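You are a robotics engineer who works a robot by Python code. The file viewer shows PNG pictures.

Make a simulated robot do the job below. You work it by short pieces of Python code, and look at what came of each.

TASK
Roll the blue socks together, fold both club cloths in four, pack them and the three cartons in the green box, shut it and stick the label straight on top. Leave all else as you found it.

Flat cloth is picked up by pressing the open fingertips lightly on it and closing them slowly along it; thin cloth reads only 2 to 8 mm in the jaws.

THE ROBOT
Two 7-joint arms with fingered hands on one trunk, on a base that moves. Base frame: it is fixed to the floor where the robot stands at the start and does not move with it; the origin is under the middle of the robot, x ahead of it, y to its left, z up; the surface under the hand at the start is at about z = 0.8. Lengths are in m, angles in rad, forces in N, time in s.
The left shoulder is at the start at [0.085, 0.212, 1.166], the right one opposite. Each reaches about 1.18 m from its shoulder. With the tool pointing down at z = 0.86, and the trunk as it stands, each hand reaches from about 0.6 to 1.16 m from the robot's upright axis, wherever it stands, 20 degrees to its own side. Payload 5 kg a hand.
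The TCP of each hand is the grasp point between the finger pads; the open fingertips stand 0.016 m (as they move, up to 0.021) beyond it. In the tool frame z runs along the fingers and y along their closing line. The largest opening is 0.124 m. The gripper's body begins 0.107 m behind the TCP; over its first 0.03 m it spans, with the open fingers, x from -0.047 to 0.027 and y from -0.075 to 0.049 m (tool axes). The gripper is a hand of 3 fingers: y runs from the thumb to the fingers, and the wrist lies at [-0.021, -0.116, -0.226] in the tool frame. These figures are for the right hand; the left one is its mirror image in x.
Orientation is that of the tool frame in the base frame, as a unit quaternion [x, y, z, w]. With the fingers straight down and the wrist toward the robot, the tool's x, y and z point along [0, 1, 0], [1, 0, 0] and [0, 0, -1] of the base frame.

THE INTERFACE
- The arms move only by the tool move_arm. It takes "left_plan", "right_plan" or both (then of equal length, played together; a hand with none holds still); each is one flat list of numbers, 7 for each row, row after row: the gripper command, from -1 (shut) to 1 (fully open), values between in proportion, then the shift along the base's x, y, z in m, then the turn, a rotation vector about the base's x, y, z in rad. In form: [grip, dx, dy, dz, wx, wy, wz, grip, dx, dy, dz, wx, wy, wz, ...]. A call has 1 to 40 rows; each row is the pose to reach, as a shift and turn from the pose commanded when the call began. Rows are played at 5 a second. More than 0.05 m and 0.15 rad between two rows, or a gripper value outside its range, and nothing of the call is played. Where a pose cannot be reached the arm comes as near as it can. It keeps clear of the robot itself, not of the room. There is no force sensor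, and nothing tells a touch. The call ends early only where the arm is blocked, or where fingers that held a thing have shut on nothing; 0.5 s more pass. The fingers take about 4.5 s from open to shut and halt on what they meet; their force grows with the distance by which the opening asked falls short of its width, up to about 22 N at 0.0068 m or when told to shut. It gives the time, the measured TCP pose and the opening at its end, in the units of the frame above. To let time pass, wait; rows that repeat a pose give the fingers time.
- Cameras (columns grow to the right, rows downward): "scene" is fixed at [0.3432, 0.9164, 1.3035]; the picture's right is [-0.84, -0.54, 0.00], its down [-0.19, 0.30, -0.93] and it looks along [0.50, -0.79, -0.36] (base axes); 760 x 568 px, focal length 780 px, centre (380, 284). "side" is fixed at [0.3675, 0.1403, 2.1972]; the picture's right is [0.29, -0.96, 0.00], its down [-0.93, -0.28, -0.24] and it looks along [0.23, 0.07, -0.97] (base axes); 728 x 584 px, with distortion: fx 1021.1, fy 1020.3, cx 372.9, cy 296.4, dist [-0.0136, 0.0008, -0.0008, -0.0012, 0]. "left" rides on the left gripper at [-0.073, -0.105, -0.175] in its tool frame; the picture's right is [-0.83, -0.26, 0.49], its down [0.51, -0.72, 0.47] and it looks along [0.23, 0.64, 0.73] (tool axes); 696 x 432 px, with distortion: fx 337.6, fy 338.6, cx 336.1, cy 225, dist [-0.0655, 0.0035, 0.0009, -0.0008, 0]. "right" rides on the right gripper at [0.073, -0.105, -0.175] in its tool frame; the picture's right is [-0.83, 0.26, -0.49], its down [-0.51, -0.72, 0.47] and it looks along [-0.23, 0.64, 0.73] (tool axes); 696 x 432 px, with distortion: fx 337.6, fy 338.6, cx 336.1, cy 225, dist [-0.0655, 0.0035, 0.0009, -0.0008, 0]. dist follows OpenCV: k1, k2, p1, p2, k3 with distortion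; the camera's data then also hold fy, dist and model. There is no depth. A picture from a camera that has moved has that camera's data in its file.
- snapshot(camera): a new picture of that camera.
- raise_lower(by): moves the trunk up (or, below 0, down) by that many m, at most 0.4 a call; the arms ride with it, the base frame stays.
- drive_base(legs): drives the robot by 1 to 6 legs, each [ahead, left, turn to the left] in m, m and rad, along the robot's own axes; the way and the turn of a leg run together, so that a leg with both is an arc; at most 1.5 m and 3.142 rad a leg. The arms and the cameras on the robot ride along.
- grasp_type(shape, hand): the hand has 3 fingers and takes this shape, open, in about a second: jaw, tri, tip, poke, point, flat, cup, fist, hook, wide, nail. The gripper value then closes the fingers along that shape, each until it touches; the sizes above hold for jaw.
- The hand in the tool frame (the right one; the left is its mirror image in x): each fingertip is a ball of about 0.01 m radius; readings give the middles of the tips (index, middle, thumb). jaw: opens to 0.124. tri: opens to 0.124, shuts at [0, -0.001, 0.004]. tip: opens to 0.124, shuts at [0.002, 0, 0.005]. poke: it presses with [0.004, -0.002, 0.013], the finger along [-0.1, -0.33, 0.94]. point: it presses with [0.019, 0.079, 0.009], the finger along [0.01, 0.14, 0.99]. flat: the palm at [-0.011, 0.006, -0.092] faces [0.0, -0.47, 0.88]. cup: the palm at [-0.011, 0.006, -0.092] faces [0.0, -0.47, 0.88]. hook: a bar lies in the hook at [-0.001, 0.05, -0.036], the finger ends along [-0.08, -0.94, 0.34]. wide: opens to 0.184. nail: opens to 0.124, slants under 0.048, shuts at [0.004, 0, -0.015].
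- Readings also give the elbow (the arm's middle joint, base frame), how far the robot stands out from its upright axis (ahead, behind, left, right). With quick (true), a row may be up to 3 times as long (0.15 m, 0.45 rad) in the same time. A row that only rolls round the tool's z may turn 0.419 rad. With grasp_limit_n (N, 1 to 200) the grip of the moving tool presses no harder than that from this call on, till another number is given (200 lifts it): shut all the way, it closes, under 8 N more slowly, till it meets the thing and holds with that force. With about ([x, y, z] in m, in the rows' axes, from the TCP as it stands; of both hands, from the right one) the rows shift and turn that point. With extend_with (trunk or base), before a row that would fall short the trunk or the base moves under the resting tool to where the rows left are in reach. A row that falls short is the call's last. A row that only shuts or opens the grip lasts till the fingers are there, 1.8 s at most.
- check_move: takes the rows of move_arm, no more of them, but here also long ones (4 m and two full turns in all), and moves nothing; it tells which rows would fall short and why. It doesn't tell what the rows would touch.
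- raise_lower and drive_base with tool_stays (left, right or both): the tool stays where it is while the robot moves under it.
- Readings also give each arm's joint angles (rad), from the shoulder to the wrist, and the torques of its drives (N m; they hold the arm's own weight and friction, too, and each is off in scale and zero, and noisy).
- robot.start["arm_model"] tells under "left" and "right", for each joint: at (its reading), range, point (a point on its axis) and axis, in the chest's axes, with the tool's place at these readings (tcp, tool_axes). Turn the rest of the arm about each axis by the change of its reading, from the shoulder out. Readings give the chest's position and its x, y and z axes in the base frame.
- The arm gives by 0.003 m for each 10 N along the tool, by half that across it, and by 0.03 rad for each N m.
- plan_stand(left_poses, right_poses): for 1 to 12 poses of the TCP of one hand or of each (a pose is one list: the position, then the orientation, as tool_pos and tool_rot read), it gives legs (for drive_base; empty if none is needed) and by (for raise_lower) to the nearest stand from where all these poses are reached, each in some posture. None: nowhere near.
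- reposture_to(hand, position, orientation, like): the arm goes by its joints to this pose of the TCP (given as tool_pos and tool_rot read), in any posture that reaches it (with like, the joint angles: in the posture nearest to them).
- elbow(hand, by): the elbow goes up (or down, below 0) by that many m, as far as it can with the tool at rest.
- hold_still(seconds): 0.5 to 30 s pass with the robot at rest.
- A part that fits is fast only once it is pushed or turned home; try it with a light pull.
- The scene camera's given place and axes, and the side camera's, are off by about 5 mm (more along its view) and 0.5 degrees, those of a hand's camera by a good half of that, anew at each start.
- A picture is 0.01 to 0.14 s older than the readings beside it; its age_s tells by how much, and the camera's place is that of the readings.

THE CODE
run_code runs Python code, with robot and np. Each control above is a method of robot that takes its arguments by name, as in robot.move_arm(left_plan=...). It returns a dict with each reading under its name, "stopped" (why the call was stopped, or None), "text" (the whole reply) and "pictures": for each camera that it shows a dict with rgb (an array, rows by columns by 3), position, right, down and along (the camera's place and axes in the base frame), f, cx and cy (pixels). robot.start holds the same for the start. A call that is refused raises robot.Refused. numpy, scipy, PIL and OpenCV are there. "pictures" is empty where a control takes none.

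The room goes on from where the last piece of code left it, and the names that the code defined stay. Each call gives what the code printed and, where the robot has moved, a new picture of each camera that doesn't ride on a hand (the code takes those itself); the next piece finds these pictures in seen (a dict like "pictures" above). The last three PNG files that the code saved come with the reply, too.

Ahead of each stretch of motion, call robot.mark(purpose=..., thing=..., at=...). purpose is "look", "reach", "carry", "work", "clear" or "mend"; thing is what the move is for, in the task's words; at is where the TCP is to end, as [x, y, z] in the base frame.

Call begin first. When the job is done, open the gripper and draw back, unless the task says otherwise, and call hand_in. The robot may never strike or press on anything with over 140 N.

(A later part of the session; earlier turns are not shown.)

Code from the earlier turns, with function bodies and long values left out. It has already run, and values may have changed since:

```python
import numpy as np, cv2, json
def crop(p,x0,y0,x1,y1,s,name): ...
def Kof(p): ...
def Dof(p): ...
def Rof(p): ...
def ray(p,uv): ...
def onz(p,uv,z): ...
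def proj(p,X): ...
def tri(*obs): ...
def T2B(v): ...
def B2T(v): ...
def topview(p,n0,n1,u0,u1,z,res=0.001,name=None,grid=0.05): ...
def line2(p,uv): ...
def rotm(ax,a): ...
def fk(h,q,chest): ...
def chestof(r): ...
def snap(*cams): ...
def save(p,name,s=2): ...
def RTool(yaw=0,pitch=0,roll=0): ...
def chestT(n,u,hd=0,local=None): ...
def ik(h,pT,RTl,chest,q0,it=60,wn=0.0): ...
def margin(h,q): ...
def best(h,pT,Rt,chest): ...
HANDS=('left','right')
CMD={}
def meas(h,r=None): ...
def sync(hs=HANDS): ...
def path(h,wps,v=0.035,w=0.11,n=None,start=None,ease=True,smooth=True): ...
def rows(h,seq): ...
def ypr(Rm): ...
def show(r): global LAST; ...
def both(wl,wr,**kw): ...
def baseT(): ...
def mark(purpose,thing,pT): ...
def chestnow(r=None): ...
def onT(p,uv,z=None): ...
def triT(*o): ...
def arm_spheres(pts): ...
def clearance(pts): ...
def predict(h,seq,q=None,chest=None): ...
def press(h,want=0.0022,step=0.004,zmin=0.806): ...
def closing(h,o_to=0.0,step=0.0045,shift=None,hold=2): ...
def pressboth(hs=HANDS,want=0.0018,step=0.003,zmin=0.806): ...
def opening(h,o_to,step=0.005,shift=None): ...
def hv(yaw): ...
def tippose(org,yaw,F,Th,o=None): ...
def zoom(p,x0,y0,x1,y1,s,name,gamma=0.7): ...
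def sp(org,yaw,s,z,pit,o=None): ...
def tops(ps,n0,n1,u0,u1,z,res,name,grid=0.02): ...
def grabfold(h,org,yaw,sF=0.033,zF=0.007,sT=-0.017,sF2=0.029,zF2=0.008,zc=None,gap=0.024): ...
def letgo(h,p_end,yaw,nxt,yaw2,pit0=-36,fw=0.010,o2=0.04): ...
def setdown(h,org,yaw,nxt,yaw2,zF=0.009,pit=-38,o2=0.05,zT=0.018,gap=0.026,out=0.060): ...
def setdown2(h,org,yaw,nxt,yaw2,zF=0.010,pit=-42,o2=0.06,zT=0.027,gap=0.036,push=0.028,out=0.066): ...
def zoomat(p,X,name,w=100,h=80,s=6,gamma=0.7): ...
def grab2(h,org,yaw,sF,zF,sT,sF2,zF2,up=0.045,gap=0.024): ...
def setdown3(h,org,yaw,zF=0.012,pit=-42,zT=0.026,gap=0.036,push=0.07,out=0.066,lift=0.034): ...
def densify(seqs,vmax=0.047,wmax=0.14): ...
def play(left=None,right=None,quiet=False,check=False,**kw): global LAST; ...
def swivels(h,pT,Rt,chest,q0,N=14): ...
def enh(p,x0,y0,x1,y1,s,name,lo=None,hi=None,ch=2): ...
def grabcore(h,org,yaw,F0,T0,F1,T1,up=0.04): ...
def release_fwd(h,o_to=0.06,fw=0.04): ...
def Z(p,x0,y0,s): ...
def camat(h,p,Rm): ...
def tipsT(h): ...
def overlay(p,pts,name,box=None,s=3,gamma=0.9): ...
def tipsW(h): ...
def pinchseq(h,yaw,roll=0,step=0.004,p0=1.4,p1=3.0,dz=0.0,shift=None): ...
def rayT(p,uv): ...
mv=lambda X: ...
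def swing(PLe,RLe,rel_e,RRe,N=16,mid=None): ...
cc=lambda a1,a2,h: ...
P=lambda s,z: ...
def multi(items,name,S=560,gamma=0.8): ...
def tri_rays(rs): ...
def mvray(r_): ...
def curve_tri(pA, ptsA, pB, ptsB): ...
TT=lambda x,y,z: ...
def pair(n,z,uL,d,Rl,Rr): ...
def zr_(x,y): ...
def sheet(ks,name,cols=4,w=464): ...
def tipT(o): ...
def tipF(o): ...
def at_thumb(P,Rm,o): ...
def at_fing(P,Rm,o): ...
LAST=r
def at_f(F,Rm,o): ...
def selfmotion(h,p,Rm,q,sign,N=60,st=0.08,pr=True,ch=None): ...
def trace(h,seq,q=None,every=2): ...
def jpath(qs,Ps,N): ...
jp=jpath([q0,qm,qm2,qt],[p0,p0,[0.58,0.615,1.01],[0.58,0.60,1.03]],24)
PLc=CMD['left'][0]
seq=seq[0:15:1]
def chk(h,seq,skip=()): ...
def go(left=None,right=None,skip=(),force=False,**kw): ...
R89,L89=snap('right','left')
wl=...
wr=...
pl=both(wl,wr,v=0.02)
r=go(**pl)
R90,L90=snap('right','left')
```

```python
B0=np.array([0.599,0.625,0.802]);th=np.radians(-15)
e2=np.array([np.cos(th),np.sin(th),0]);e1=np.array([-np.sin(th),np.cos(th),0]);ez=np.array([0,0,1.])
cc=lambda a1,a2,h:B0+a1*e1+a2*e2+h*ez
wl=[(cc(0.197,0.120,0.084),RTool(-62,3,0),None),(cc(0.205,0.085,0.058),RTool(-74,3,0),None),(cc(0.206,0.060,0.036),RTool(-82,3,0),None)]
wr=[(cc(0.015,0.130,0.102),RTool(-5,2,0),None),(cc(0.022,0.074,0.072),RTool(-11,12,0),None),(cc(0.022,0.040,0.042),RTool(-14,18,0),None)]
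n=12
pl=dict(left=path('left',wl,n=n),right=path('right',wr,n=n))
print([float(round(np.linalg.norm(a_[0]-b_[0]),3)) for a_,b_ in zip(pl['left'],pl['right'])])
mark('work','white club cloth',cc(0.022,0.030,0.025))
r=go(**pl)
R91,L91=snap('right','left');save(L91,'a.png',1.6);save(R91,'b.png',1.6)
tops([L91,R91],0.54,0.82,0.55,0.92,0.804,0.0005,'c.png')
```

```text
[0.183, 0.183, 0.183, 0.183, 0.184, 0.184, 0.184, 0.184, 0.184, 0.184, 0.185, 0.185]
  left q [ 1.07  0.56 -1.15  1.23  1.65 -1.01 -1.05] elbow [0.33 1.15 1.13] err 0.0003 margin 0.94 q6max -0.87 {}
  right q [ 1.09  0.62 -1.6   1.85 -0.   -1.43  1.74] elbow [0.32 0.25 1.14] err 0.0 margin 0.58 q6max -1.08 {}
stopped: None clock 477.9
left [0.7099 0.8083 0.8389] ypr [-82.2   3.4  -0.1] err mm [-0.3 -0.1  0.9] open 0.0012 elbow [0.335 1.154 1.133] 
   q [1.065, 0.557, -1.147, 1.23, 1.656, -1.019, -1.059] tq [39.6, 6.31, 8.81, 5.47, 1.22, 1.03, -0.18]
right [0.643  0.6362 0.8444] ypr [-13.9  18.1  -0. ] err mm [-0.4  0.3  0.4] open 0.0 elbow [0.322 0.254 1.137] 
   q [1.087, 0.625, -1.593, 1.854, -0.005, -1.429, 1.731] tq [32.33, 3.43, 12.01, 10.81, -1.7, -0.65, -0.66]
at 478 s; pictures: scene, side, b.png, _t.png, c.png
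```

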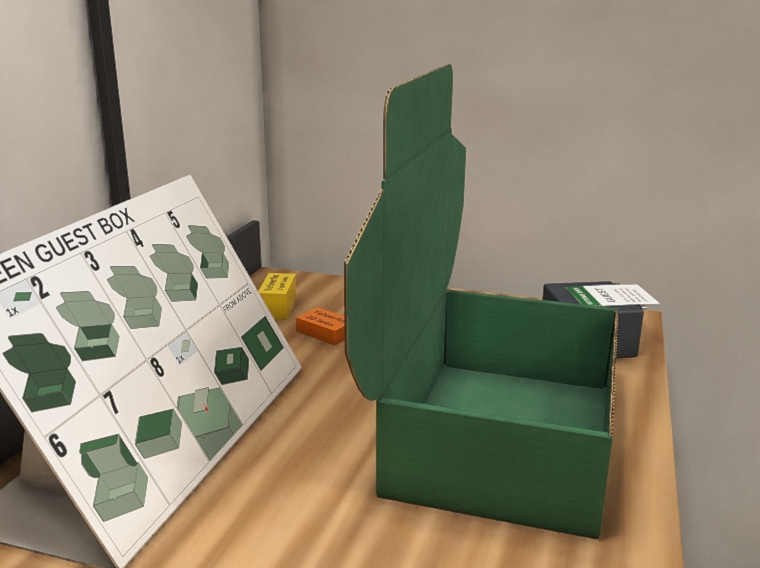

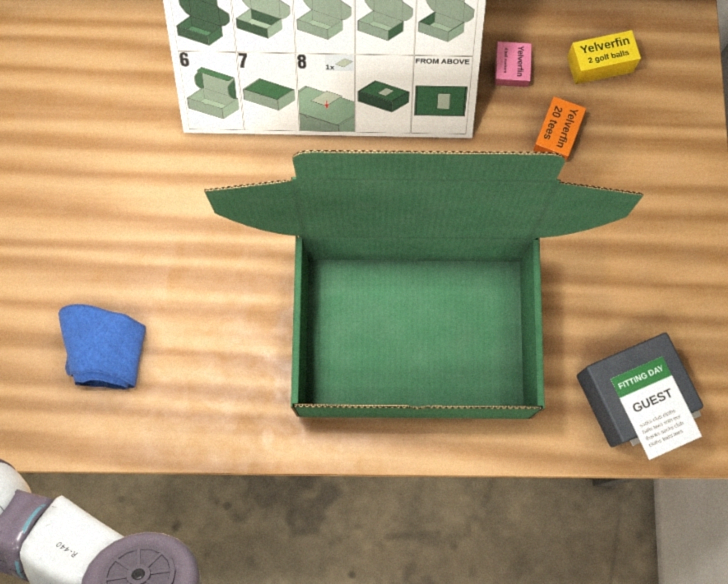

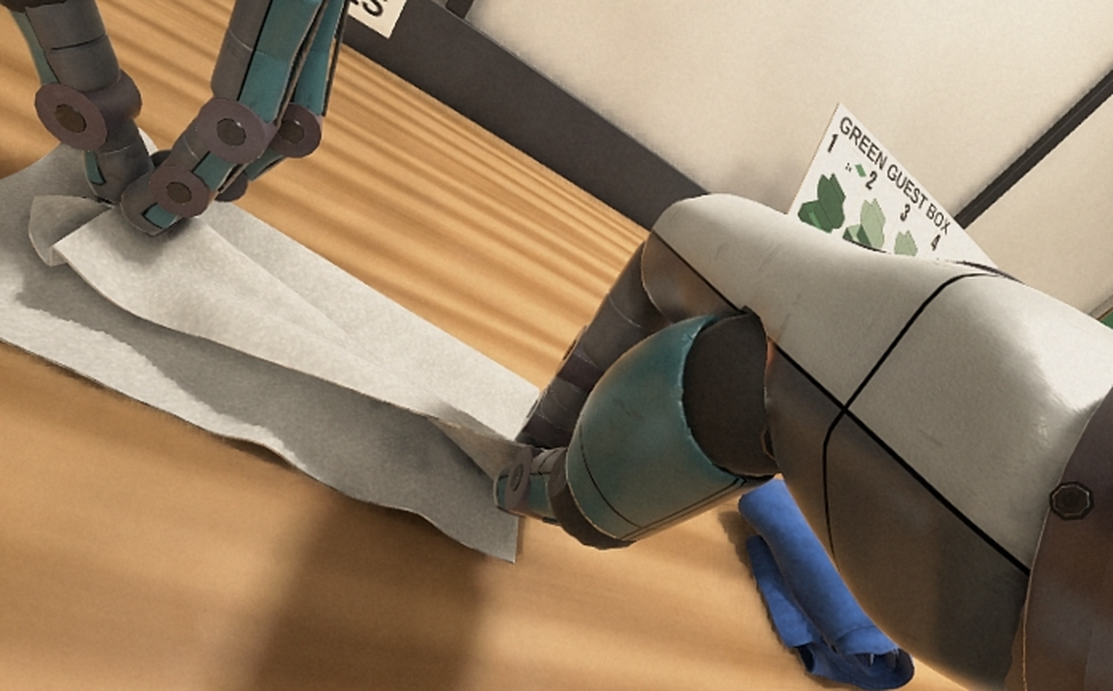

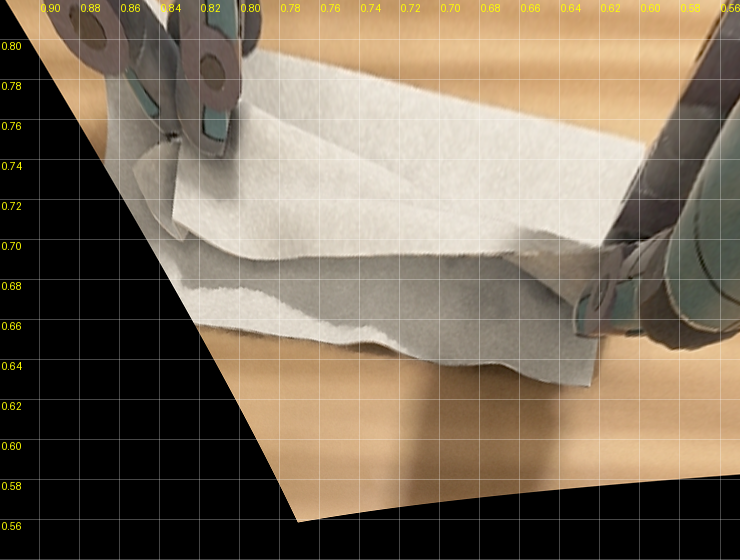

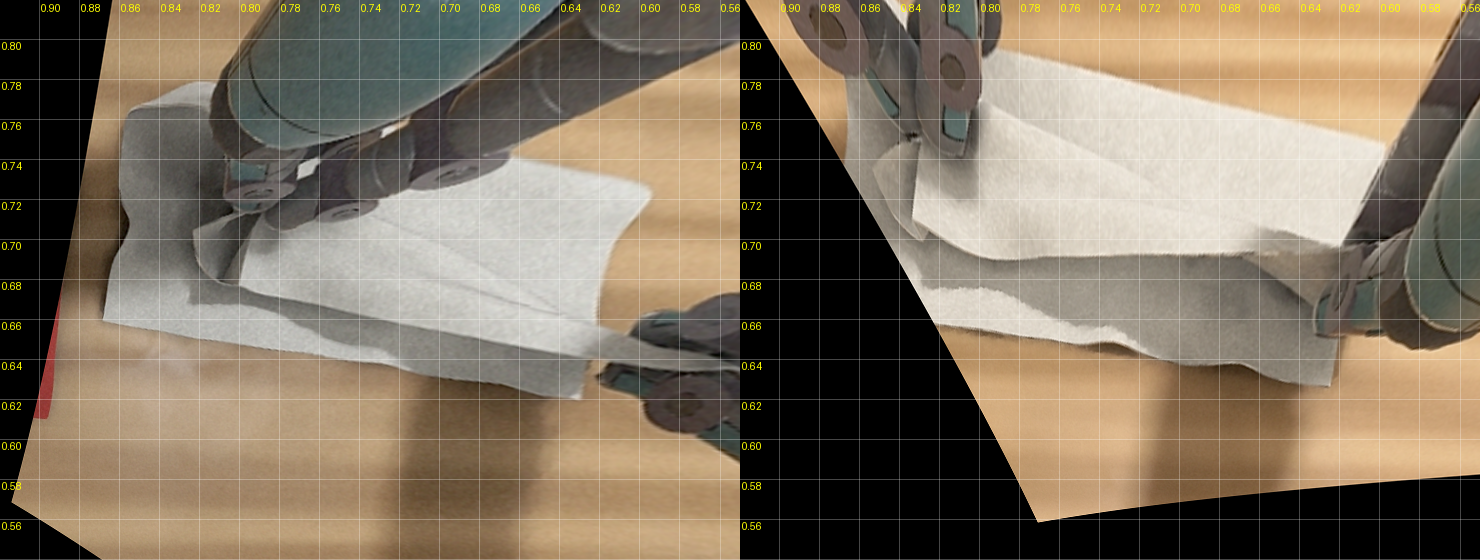

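```python
th=np.radians(-9.5);e2=np.array([np.cos(th),np.sin(th),0]);e1=np.array([-np.sin(th),np.cos(th),0])
BR=np.array([0.626,0.625,0.802]);BL=np.array([0.620,0.629,0.802])
cr=lambda a1,a2,h:BR+a1*e1+a2*e2+h*ez
cl_=lambda a1,a2,h:BL+a1*e1+a2*e2+h*ez
wl=[(cl_(0.202,0.054,0.034),RTool(-88,3,0),None),(cl_(0.204,0.045,0.020),RTool(-92,3,0),None)]
wr=[(cr(0.021,0.034,0.043),RTool(-11,18,0),None),(cr(0.022,0.027,0.0265),RTool(-10,20,0),None)]
pl=dict(left=path('left',wl,n=8),right=path('right',wr,n=8))
print([float(round(np.linalg.norm(a_[0]-b_[0]),3)) for a_,b_ in zip(pl['left'],pl['right'])])
mark('work','white club cloth',wr[-1][0])
r=go(**pl)
R92,L92=snap('right','left');save(L92,'a.png',1.6);save(R92,'b.png',1.6)
tops([L92,R92],0.58,0.82,0.57,0.91,0.806,0.0005,'c.png')
```

```text
[0.184, 0.184, 0.183, 0.184, 0.184, 0.185, 0.185, 0.185]
  left q [ 1.06  0.54 -1.14  1.16  1.72 -1.12 -1.27] elbow [0.34 1.15 1.13] err 0.0001 margin 0.88 q6max -1.03 {}
  right q [ 1.08  0.62 -1.62  1.81 -0.07 -1.34  1.73] elbow [0.32 0.26 1.13] err 0.0001 margin 0.6 q6max -1.34 {}
stopped: None clock 480.2
left [0.6973 0.8223 0.822 ] ypr [-92.3   3.3  -0.1] err mm [-0.7 -0.5 -0. ] open 0.0012 elbow [0.337 1.145 1.128] 
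   q [1.056, 0.536, -1.134, 1.159, 1.719, -1.133, -1.281] tq [40.4, 6.84, 7.93, 5.85, 1.34, 0.57, -0.13]
right [0.6557 0.6426 0.8292] ypr [-9.7 19.9  0.2] err mm [-0.6  0.4  0.7] open 0.0 elbow [0.32  0.257 1.134] 
   q [1.08, 0.62, -1.616, 1.808, -0.063, -1.333, 1.726] tq [32.69, 3.83, 11.85, 10.6, -1.74, -0.82, -0.7]
at 480 s; pictures: scene, side, b.png, _t.png, c.png
```

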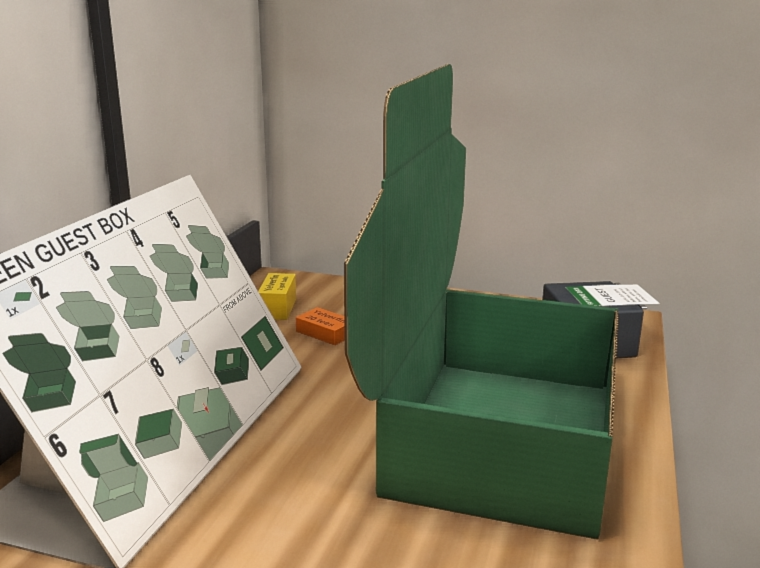

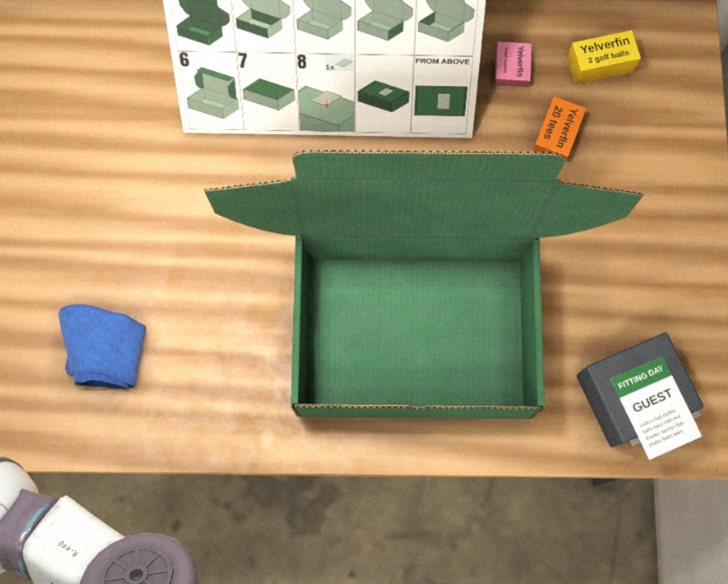

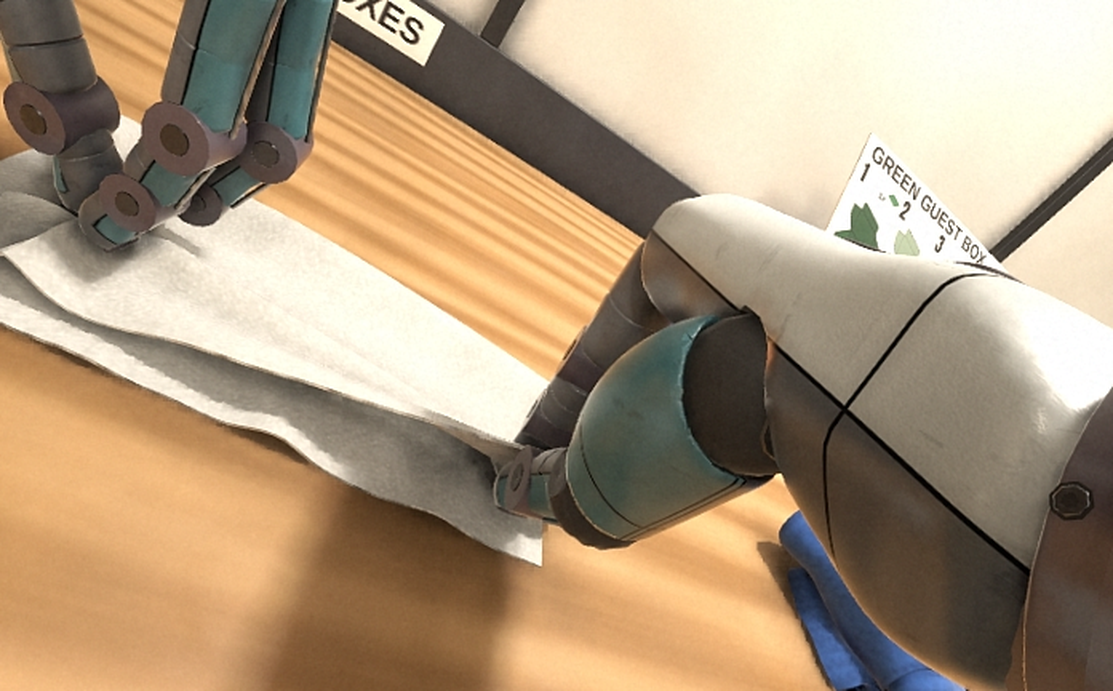

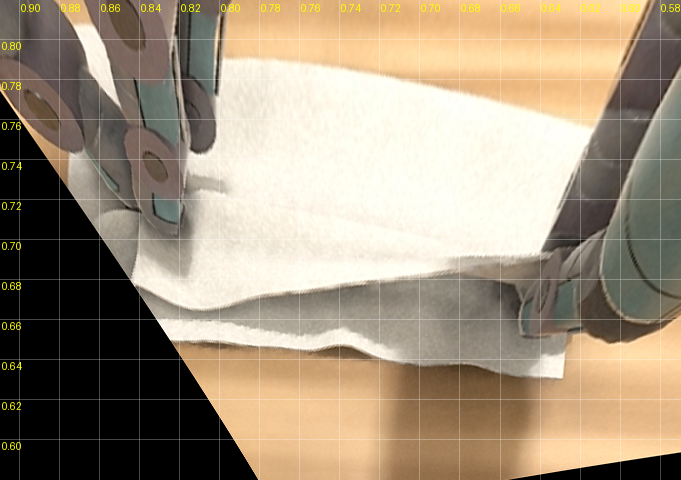

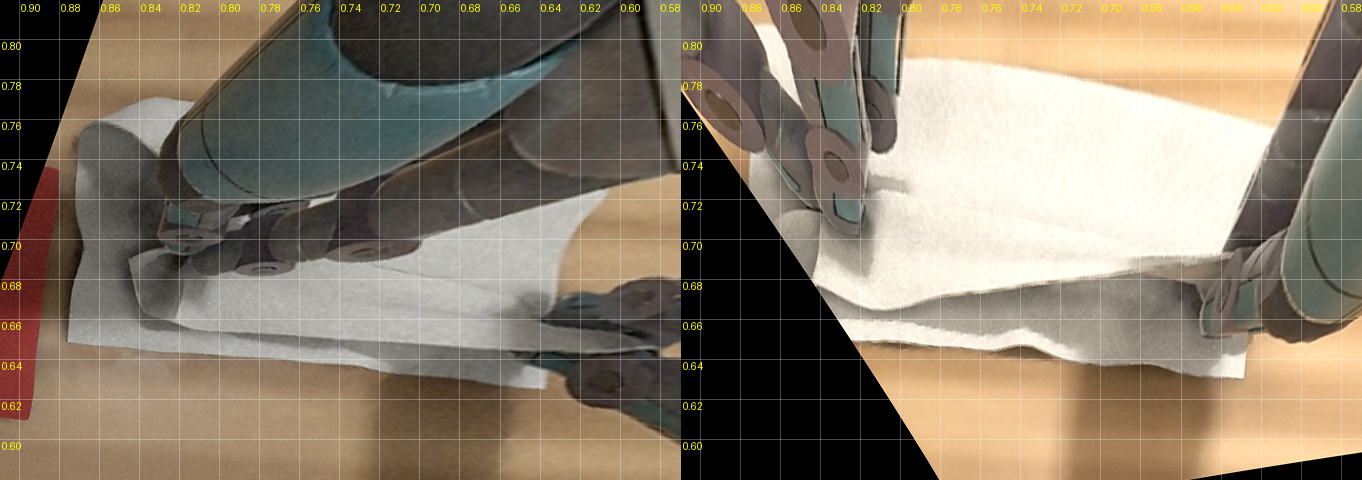

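```python
pl_,Rl_,_=CMD['left'];F=pl_+Rl_@np.array([0,0.009,0.005])
sl=[at_f(F+[0,0,0.0004*k],RTool(-92,3-2.2*k,0),o) for k,o in enumerate([0.012,0.019,0.026,0.033,0.04])]
sr=opening('right',0.04,0.007,shift=-0.016*hv(-10)+np.array([0,0,0.004]))
stl,str_=list(sl[-1]),list(sr[-1])
wl=[(stl[0]+[0,0.003,0.035],None,None),((0.705,0.875,0.905),RTool(-88,-2,0),0.046)]
wr=[(str_[0]+[-0.006,0,0.03],None,None),((0.66,0.62,0.905),RTool(15,5,0),0.046)]
n=8
mark('clear','white club cloth',(0.66,0.62,0.905))
go(left=sl+path('left',wl,n=n,start=stl),right=sr+path('right',wr,n=n,start=str_))
R93,L93=snap('right','left');save(L93,'a.png',1.6);save(R93,'b.png',1.6)
tops([L93,R93],0.58,0.82,0.57,0.91,0.806,0.0005,'c.png')
```

```text
left q [ 1.15  0.65 -1.15  1.3   1.67 -1.19 -1.09] elbow [0.33 1.19 1.18] err 0.0003 margin 0.82 q6max -1.13 {}
  right q [ 1.32  0.79 -1.64  1.87  0.51 -0.93  1.18] elbow [0.33 0.19 1.24] err 0.0 margin 0.56 q6max -0.93 {}
stopped: None clock 483.7
left [0.7046 0.875  0.9045] ypr [-88.3  -2.1   0.1] err mm [-0.4 -0.  -0.5] open 0.0438 elbow [0.335 1.193 1.175] 
   q [1.148, 0.651, -1.148, 1.304, 1.667, -1.19, -1.094] tq [40.8, 6.5, 10.13, 5.39, 1.31, 0.93, -0.17]
right [0.6595 0.6205 0.9045] ypr [15.1  5.2  0.1] err mm [-0.5  0.5 -0.5] open 0.0438 elbow [0.326 0.193 1.238] 
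   q [1.328, 0.787, -1.649, 1.868, 0.506, -0.932, 1.192] tq [35.09, 3.7, 14.32, 8.72, -1.18, 0.13, -0.65]
at 484 s; pictures: scene, side, b.png, _t.png, c.png
```

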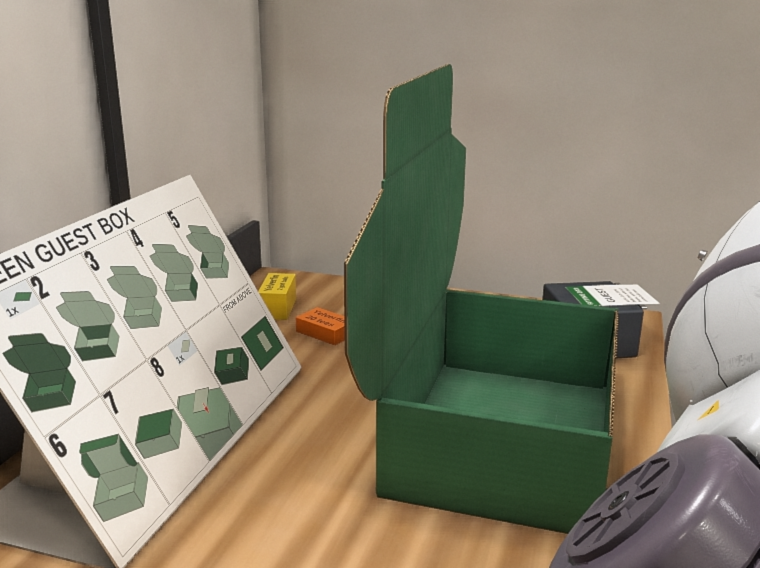

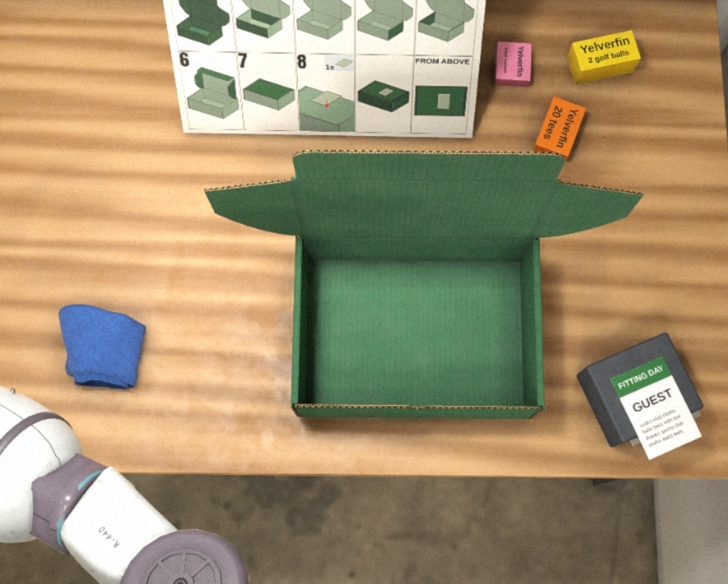

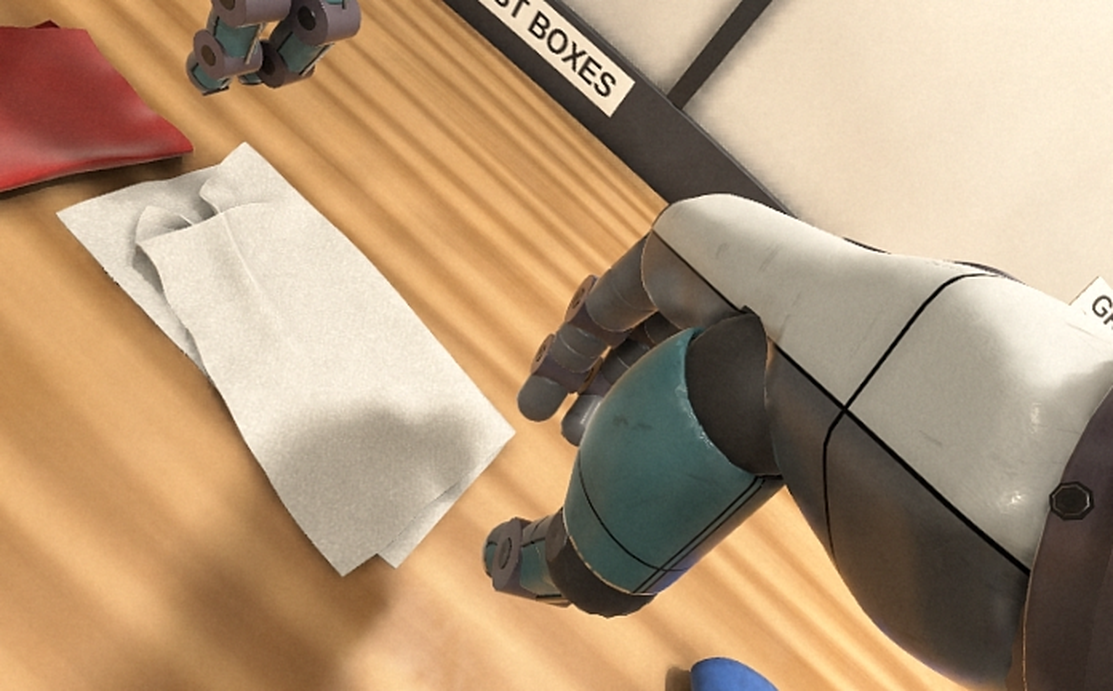

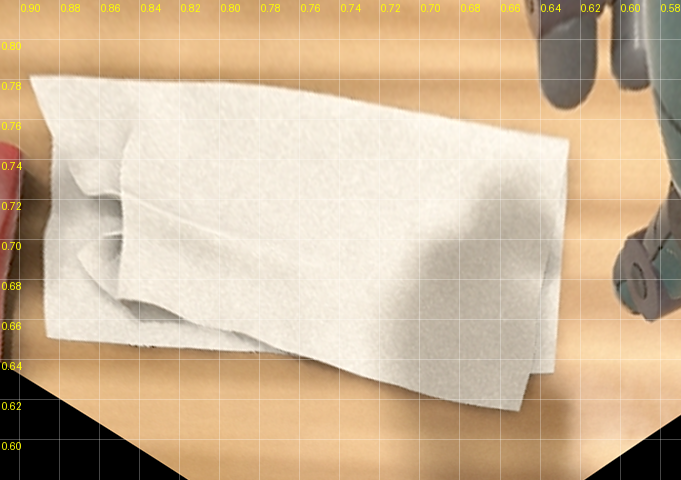

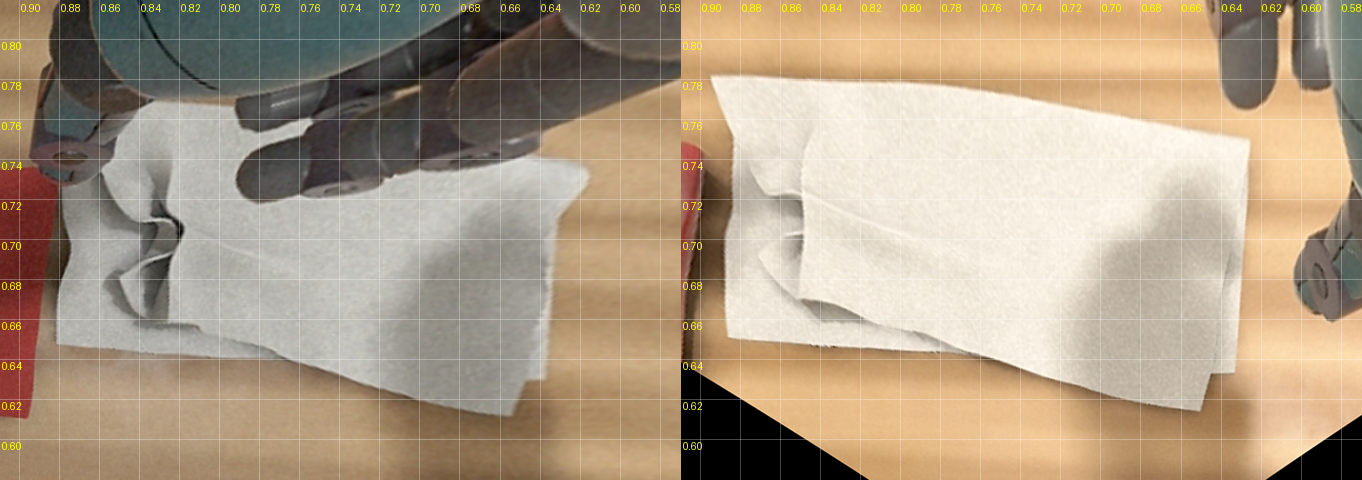

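```python
multi([(R93,(20,80,180,200)),(L93,(300,250,520,432))],'a.png',S=900,gamma=1.3)
save(L93,'b.png',1.6)
```

```text
at 484 s; pictures: a.png, b.png
```

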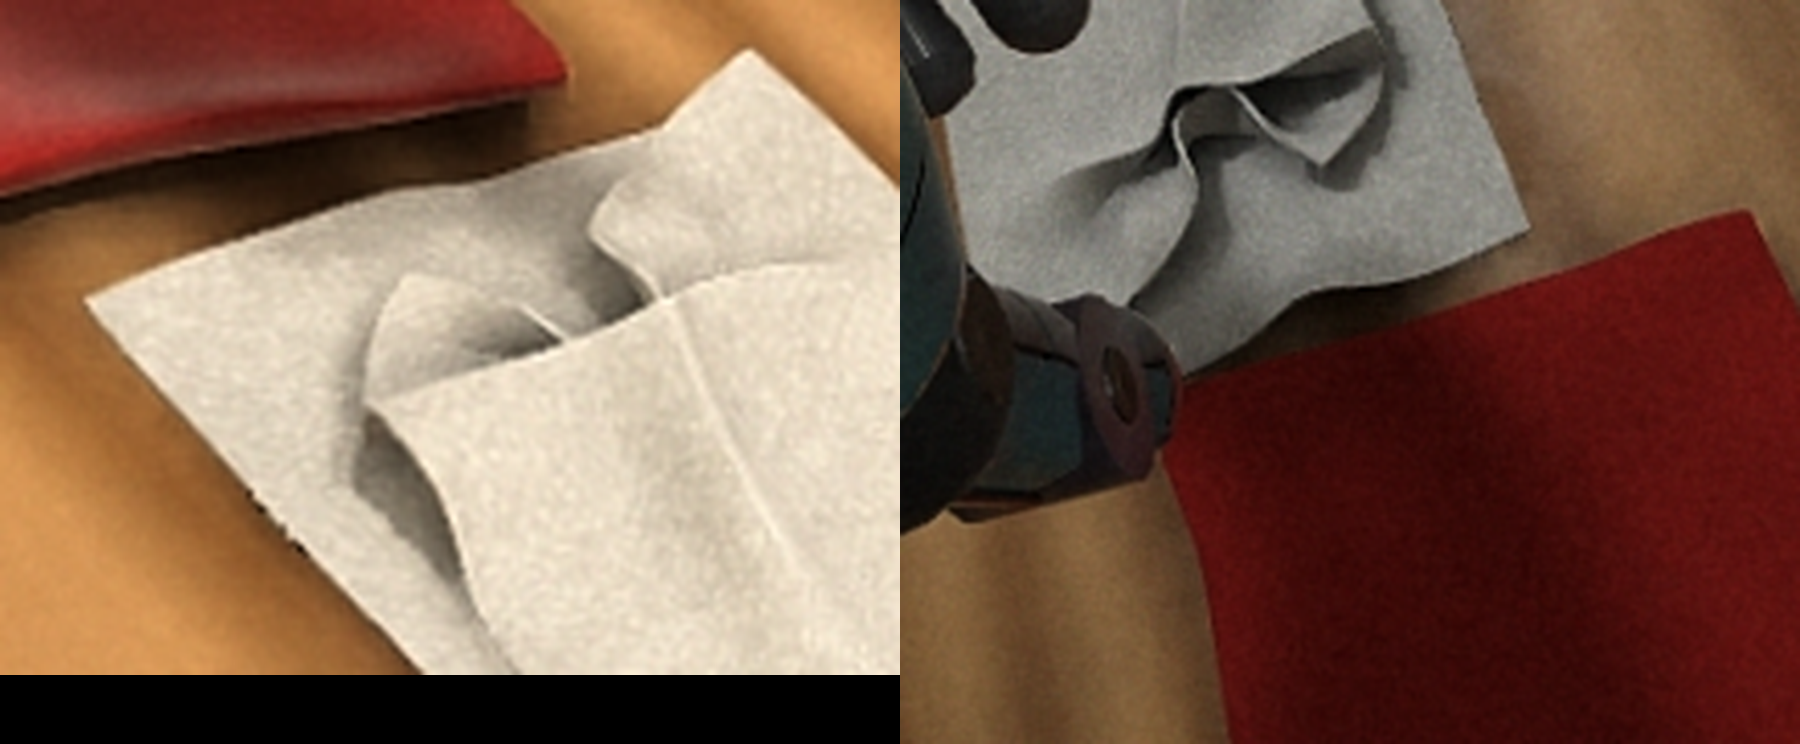

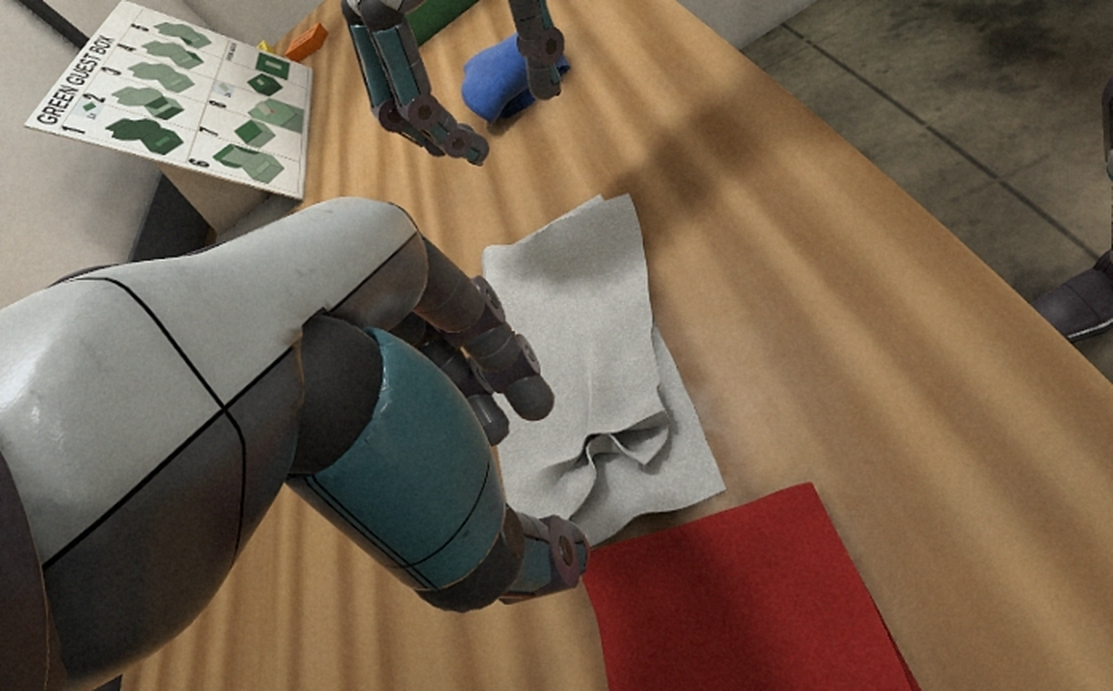

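```python
b=Z(R93,20,80,900/160);a0=Z(L93,300,250,900/220);a=lambda x,y:a0(x-900,y)
for nm,pa,pb in [('D',(1529,229),(86,301)),('T',(1322,167),(405,274)),('nearfold',(1379,32),(366,408)),('upper mid',(1180,92),(668,300)),('farpetal',(1192,180),(592,232)),('hem in',(1232,90),(565,342))]:
    print(nm,triT(a(*pa),b(*pb)))
print(onT(*a(1529,229),0.803),onT(*b(86,301),0.803))
zoom(L93,345,250,435,320,12,'a.png',1.0)
```

```text
D (array([0.649 , 0.883 , 0.8098]), [0.0008, 0.0008])
T (array([0.6798, 0.858 , 0.8232]), [0.0013, 0.0013])
nearfold (array([0.6578, 0.8377, 0.8249]), [0.0018, 0.0018])
upper mid (array([0.7015, 0.8312, 0.8312]), [0.0028, 0.0028])
farpetal (array([0.7052, 0.8498, 0.8281]), [0.0015, 0.0015])
hem in (array([0.6897, 0.8349, 0.8256]), [0.0003, 0.0003])
[0.6487 0.8811 0.803 ] [0.6532 0.8887 0.803 ]
at 484 s; pictures: a.png
```

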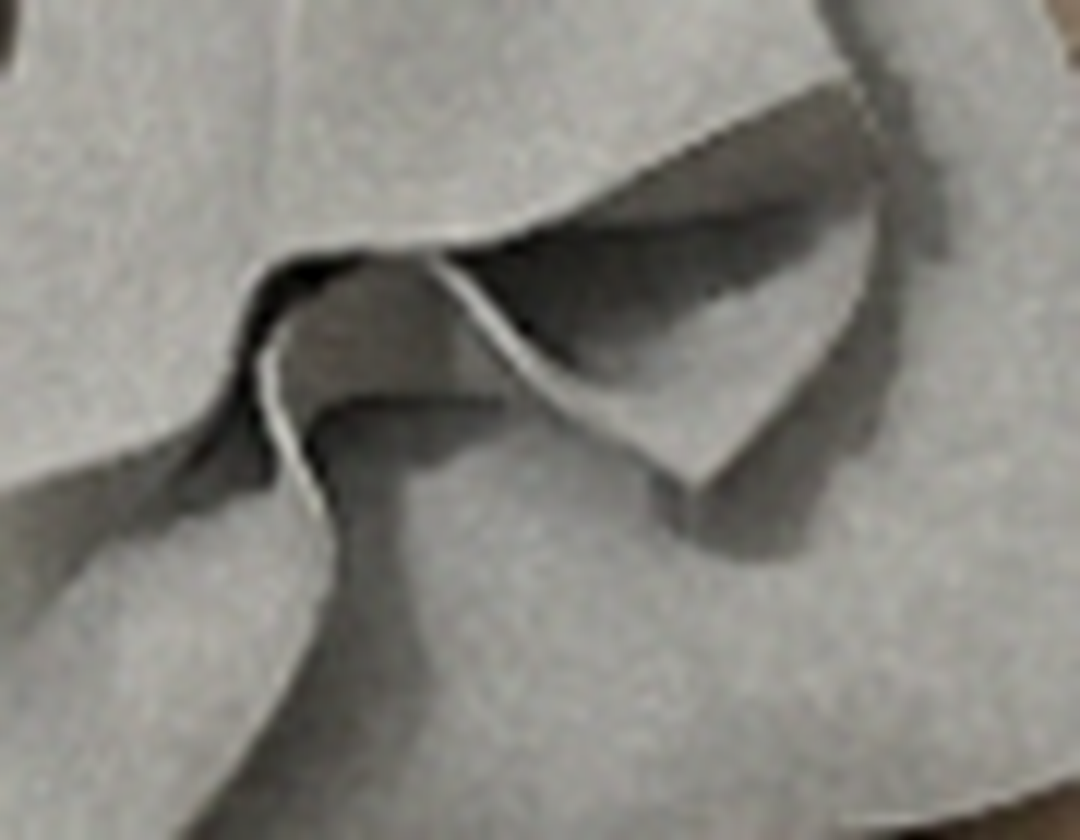

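```python
Rr=RTool(84,1.4,0)
sr=path('right',[((0.68,0.66,0.89),RTool(55,3,0),0.046),((0.693,0.70,0.85),Rr,0.046),((0.693,0.70,0.826),Rr,0.046)],v=0.025,w=0.14)
sl=path('left',[((0.68,0.885,0.905),RTool(-8,0,0),0.032)],n=len(sr))
mark('mend','white club cloth',(0.693,0.65,0.822))
go(left=sl,right=sr,quiet=True)
press('right',want=0.003,step=0.003,zmin=0.814)
p=CMD['right'][0]
sr=path('right',[(p+[0,-0.05,0],None,None)],v=0.012)
sl=path('left',[((0.676,0.808,0.865),RTool(-8,0,0),0.032)],n=len(sr)+2)
go(left=sl,right=sr)
R94,L94=snap('right','left');save(L94,'a.png',1.6);save(R94,'b.png',1.6)
tops([L94],0.60,0.80,0.70,0.90,0.812,0.00025,'c.png')
```

```text
left q [ 0.97  0.79 -1.12  1.8   0.59 -1.12  0.86] elbow [0.26 1.24 1.14] err 0.0 margin 0.72 q6max -0.88 {}
  right q [ 1.39  0.5  -1.77  1.26  2.02 -0.69 -1.04] elbow [0.4  0.31 1.23] err 0.0003 margin 0.56 q6max -0.39 {}
right z cmd 0.823 meas 0.8235 tq 41.91
right z cmd 0.82 meas 0.8224 tq 39.62
  left q [ 0.94  0.64 -1.14  1.74  0.47 -1.16  0.92] elbow [0.29 1.19 1.11] err 0.0002 margin 0.72 q6max -1.13 {}
  right q [ 1.34  0.57 -1.7   1.25  2.01 -0.74 -1.11] elbow [0.38 0.28 1.22] err 0.0001 margin 0.84 q6max -0.72 {}
stopped: None clock 489.7
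left [0.675  0.8079 0.8646] ypr [-8.   0.1 -0.2] err mm [-1.  -0.1 -0.4] open 0.0327 elbow [0.285 1.191 1.106] 
   q [0.934, 0.644, -1.145, 1.742, 0.471, -1.152, 0.925] tq [35.07, 7.45, 9.25, 7.62, -0.83, 1.62, -0.09]
right [0.6927 0.6511 0.8227] ypr [84.   1.3 -0.4] err mm [-0.3  1.1  2.7] open 0.0465 elbow [0.383 0.277 1.223] 
   q [1.349, 0.572, -1.707, 1.264, 2.009, -0.737, -1.1] tq [38.07, 4.91, 9.88, 5.19, -0.08, -0.35, -0.78]
at 490 s; pictures: scene, side, b.png, _t.png, c.png
```

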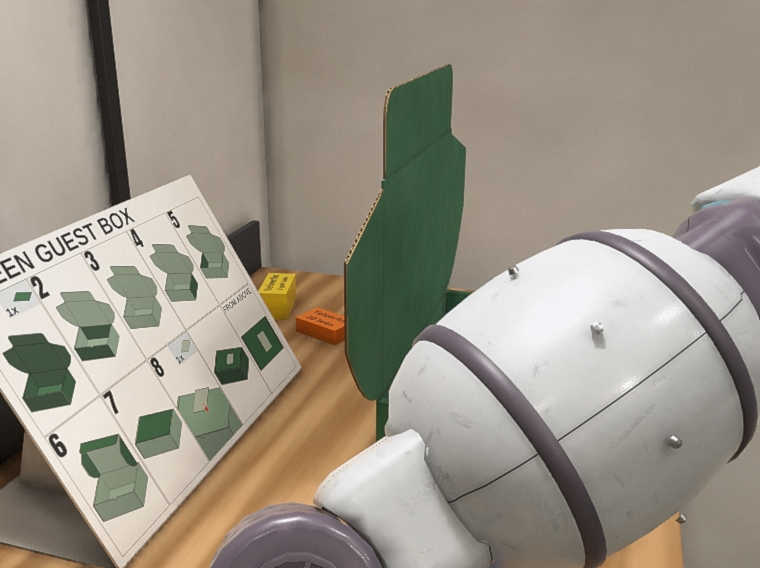

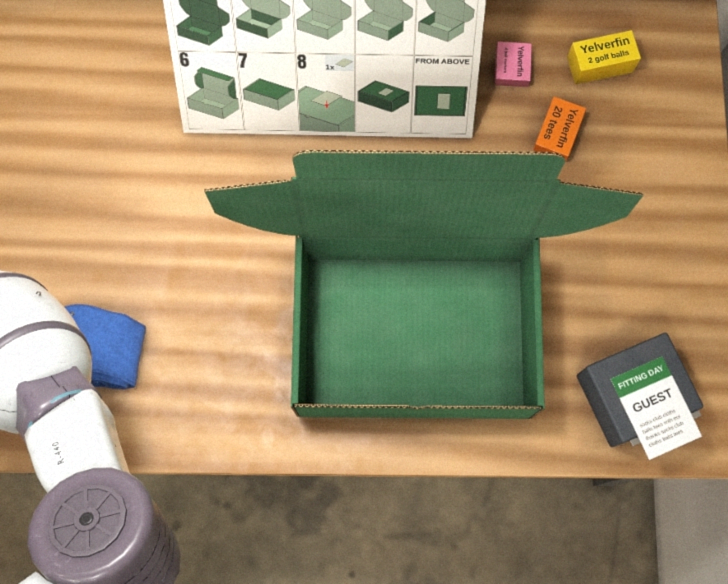

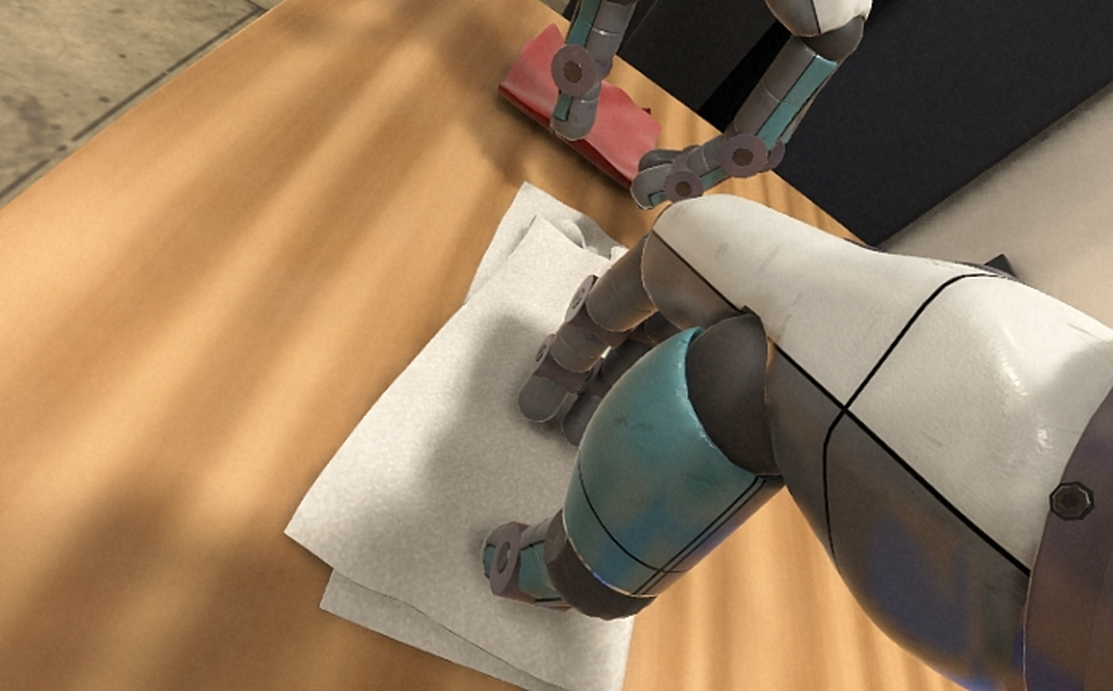

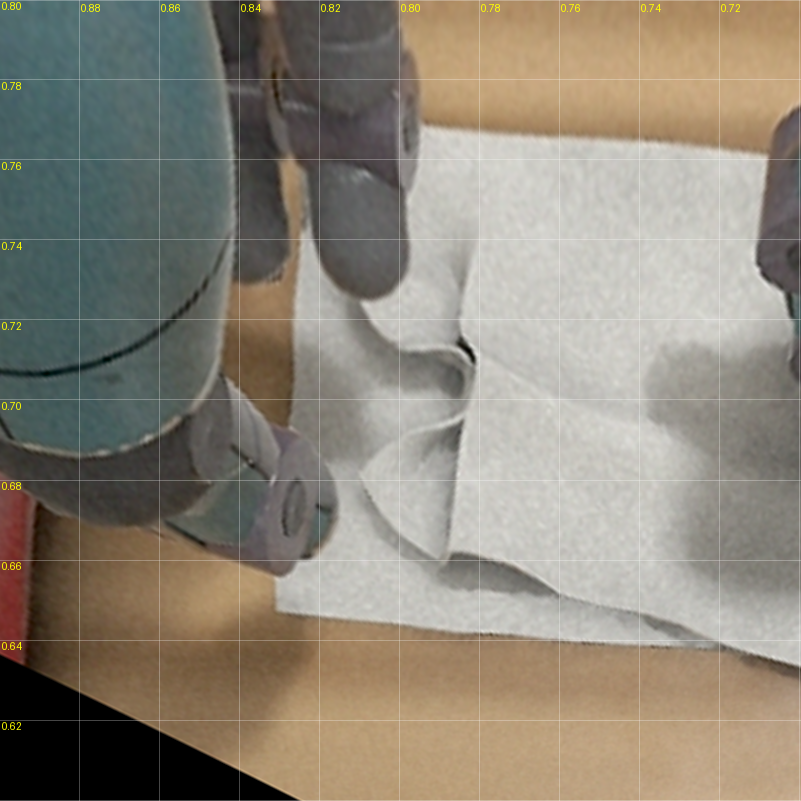

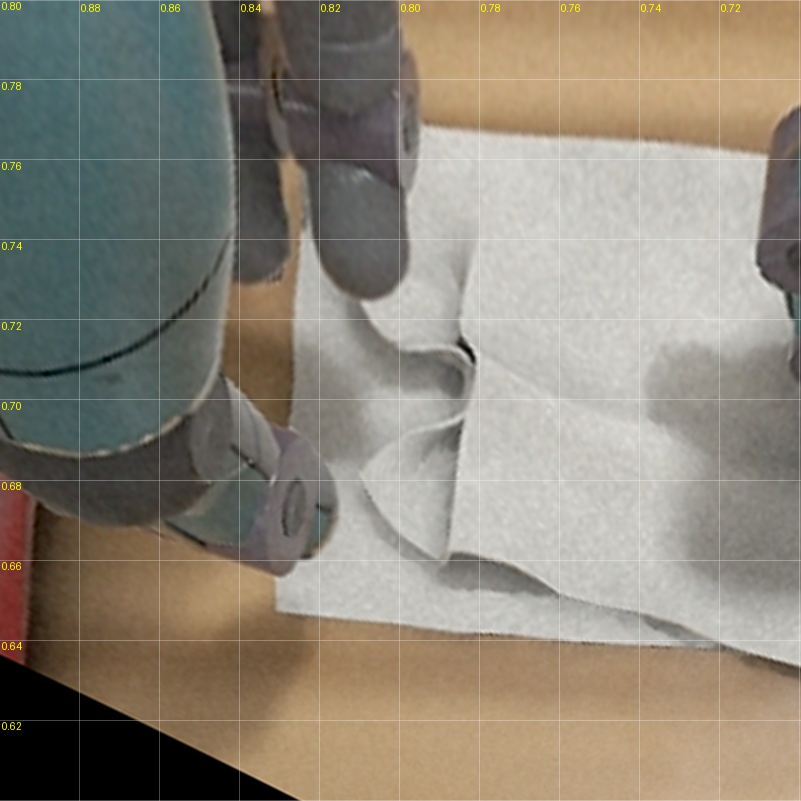

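```python
Rl=RTool(12,0,0)
p1=at_thumb((0.6635,0.7985,0.8135),Rl,0.021)
mark('mend','white club cloth',p1[0])
go(left=path('left',[(p1[0]+[0,0,0.025],Rl,0.021),p1],v=0.012),quiet=True)
print(meas('left')[0]-CMD['left'][0],np.round(tipsW('left'),4))
L95=snap('left')
th_=np.array([0.6635,0.7985,0.8135])
seq=[at_thumb(th_,Rl,o) for o in (0.016,0.011)]+[(at_thumb(th_,Rl,0.002)[0],Rl,0.0)]*2
go(left=seq)
print(LAST['left_fingertips'])
L96,R96=snap('left','right')
multi([(L95,(260,200,480,400)),(L96,(260,200,480,400)),(R96,(290,60,440,210))],'a.png',S=620,gamma=1.1)
```

```text
left q [ 0.87  0.53 -1.13  1.64  0.27 -1.32  1.23] elbow [0.29 1.14 1.07] err 0.0001 margin 0.65 q6max -1.19 {}
[-0.0008 -0.0003  0.    ] [[0.7053 0.7996 0.8127]
 [0.7003 0.8218 0.8124]
 [0.6639 0.7988 0.8137]]
  left q [ 0.86  0.53 -1.13  1.66  0.26 -1.34  1.24] elbow [0.28 1.14 1.07] err 0.0 margin 0.67 q6max -1.33 {}
stopped: None clock 492.7
left [0.6755 0.8017 0.8176] ypr [11.9  0.2  0.1] err mm [-0.4  0.6  0.1] open 0.0075 elbow [0.283 1.145 1.065] 
   q [0.862, 0.534, -1.126, 1.667, 0.257, -1.337, 1.244] tq [34.84, 4.62, 7.98, 8.64, -1.25, 0.96, -0.16]
right [0.6928 0.6503 0.8227] ypr [84.   1.3 -0.4] err mm [-0.2  0.3  2.7] open 0.0453 elbow [0.382 0.276 1.224] 
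   q [1.353, 0.574, -1.707, 1.265, 2.007, -0.737, -1.096] tq [38.14, 3.17, 10.56, 5.55, 0.22, -0.18, -0.82]
[[-0.0091, 0.0106, 0.0045], [0.0152, 0.0078, 0.002], [0.002, -0.0033, -0.0007]]
at 493 s; pictures: scene, side, a.png
```

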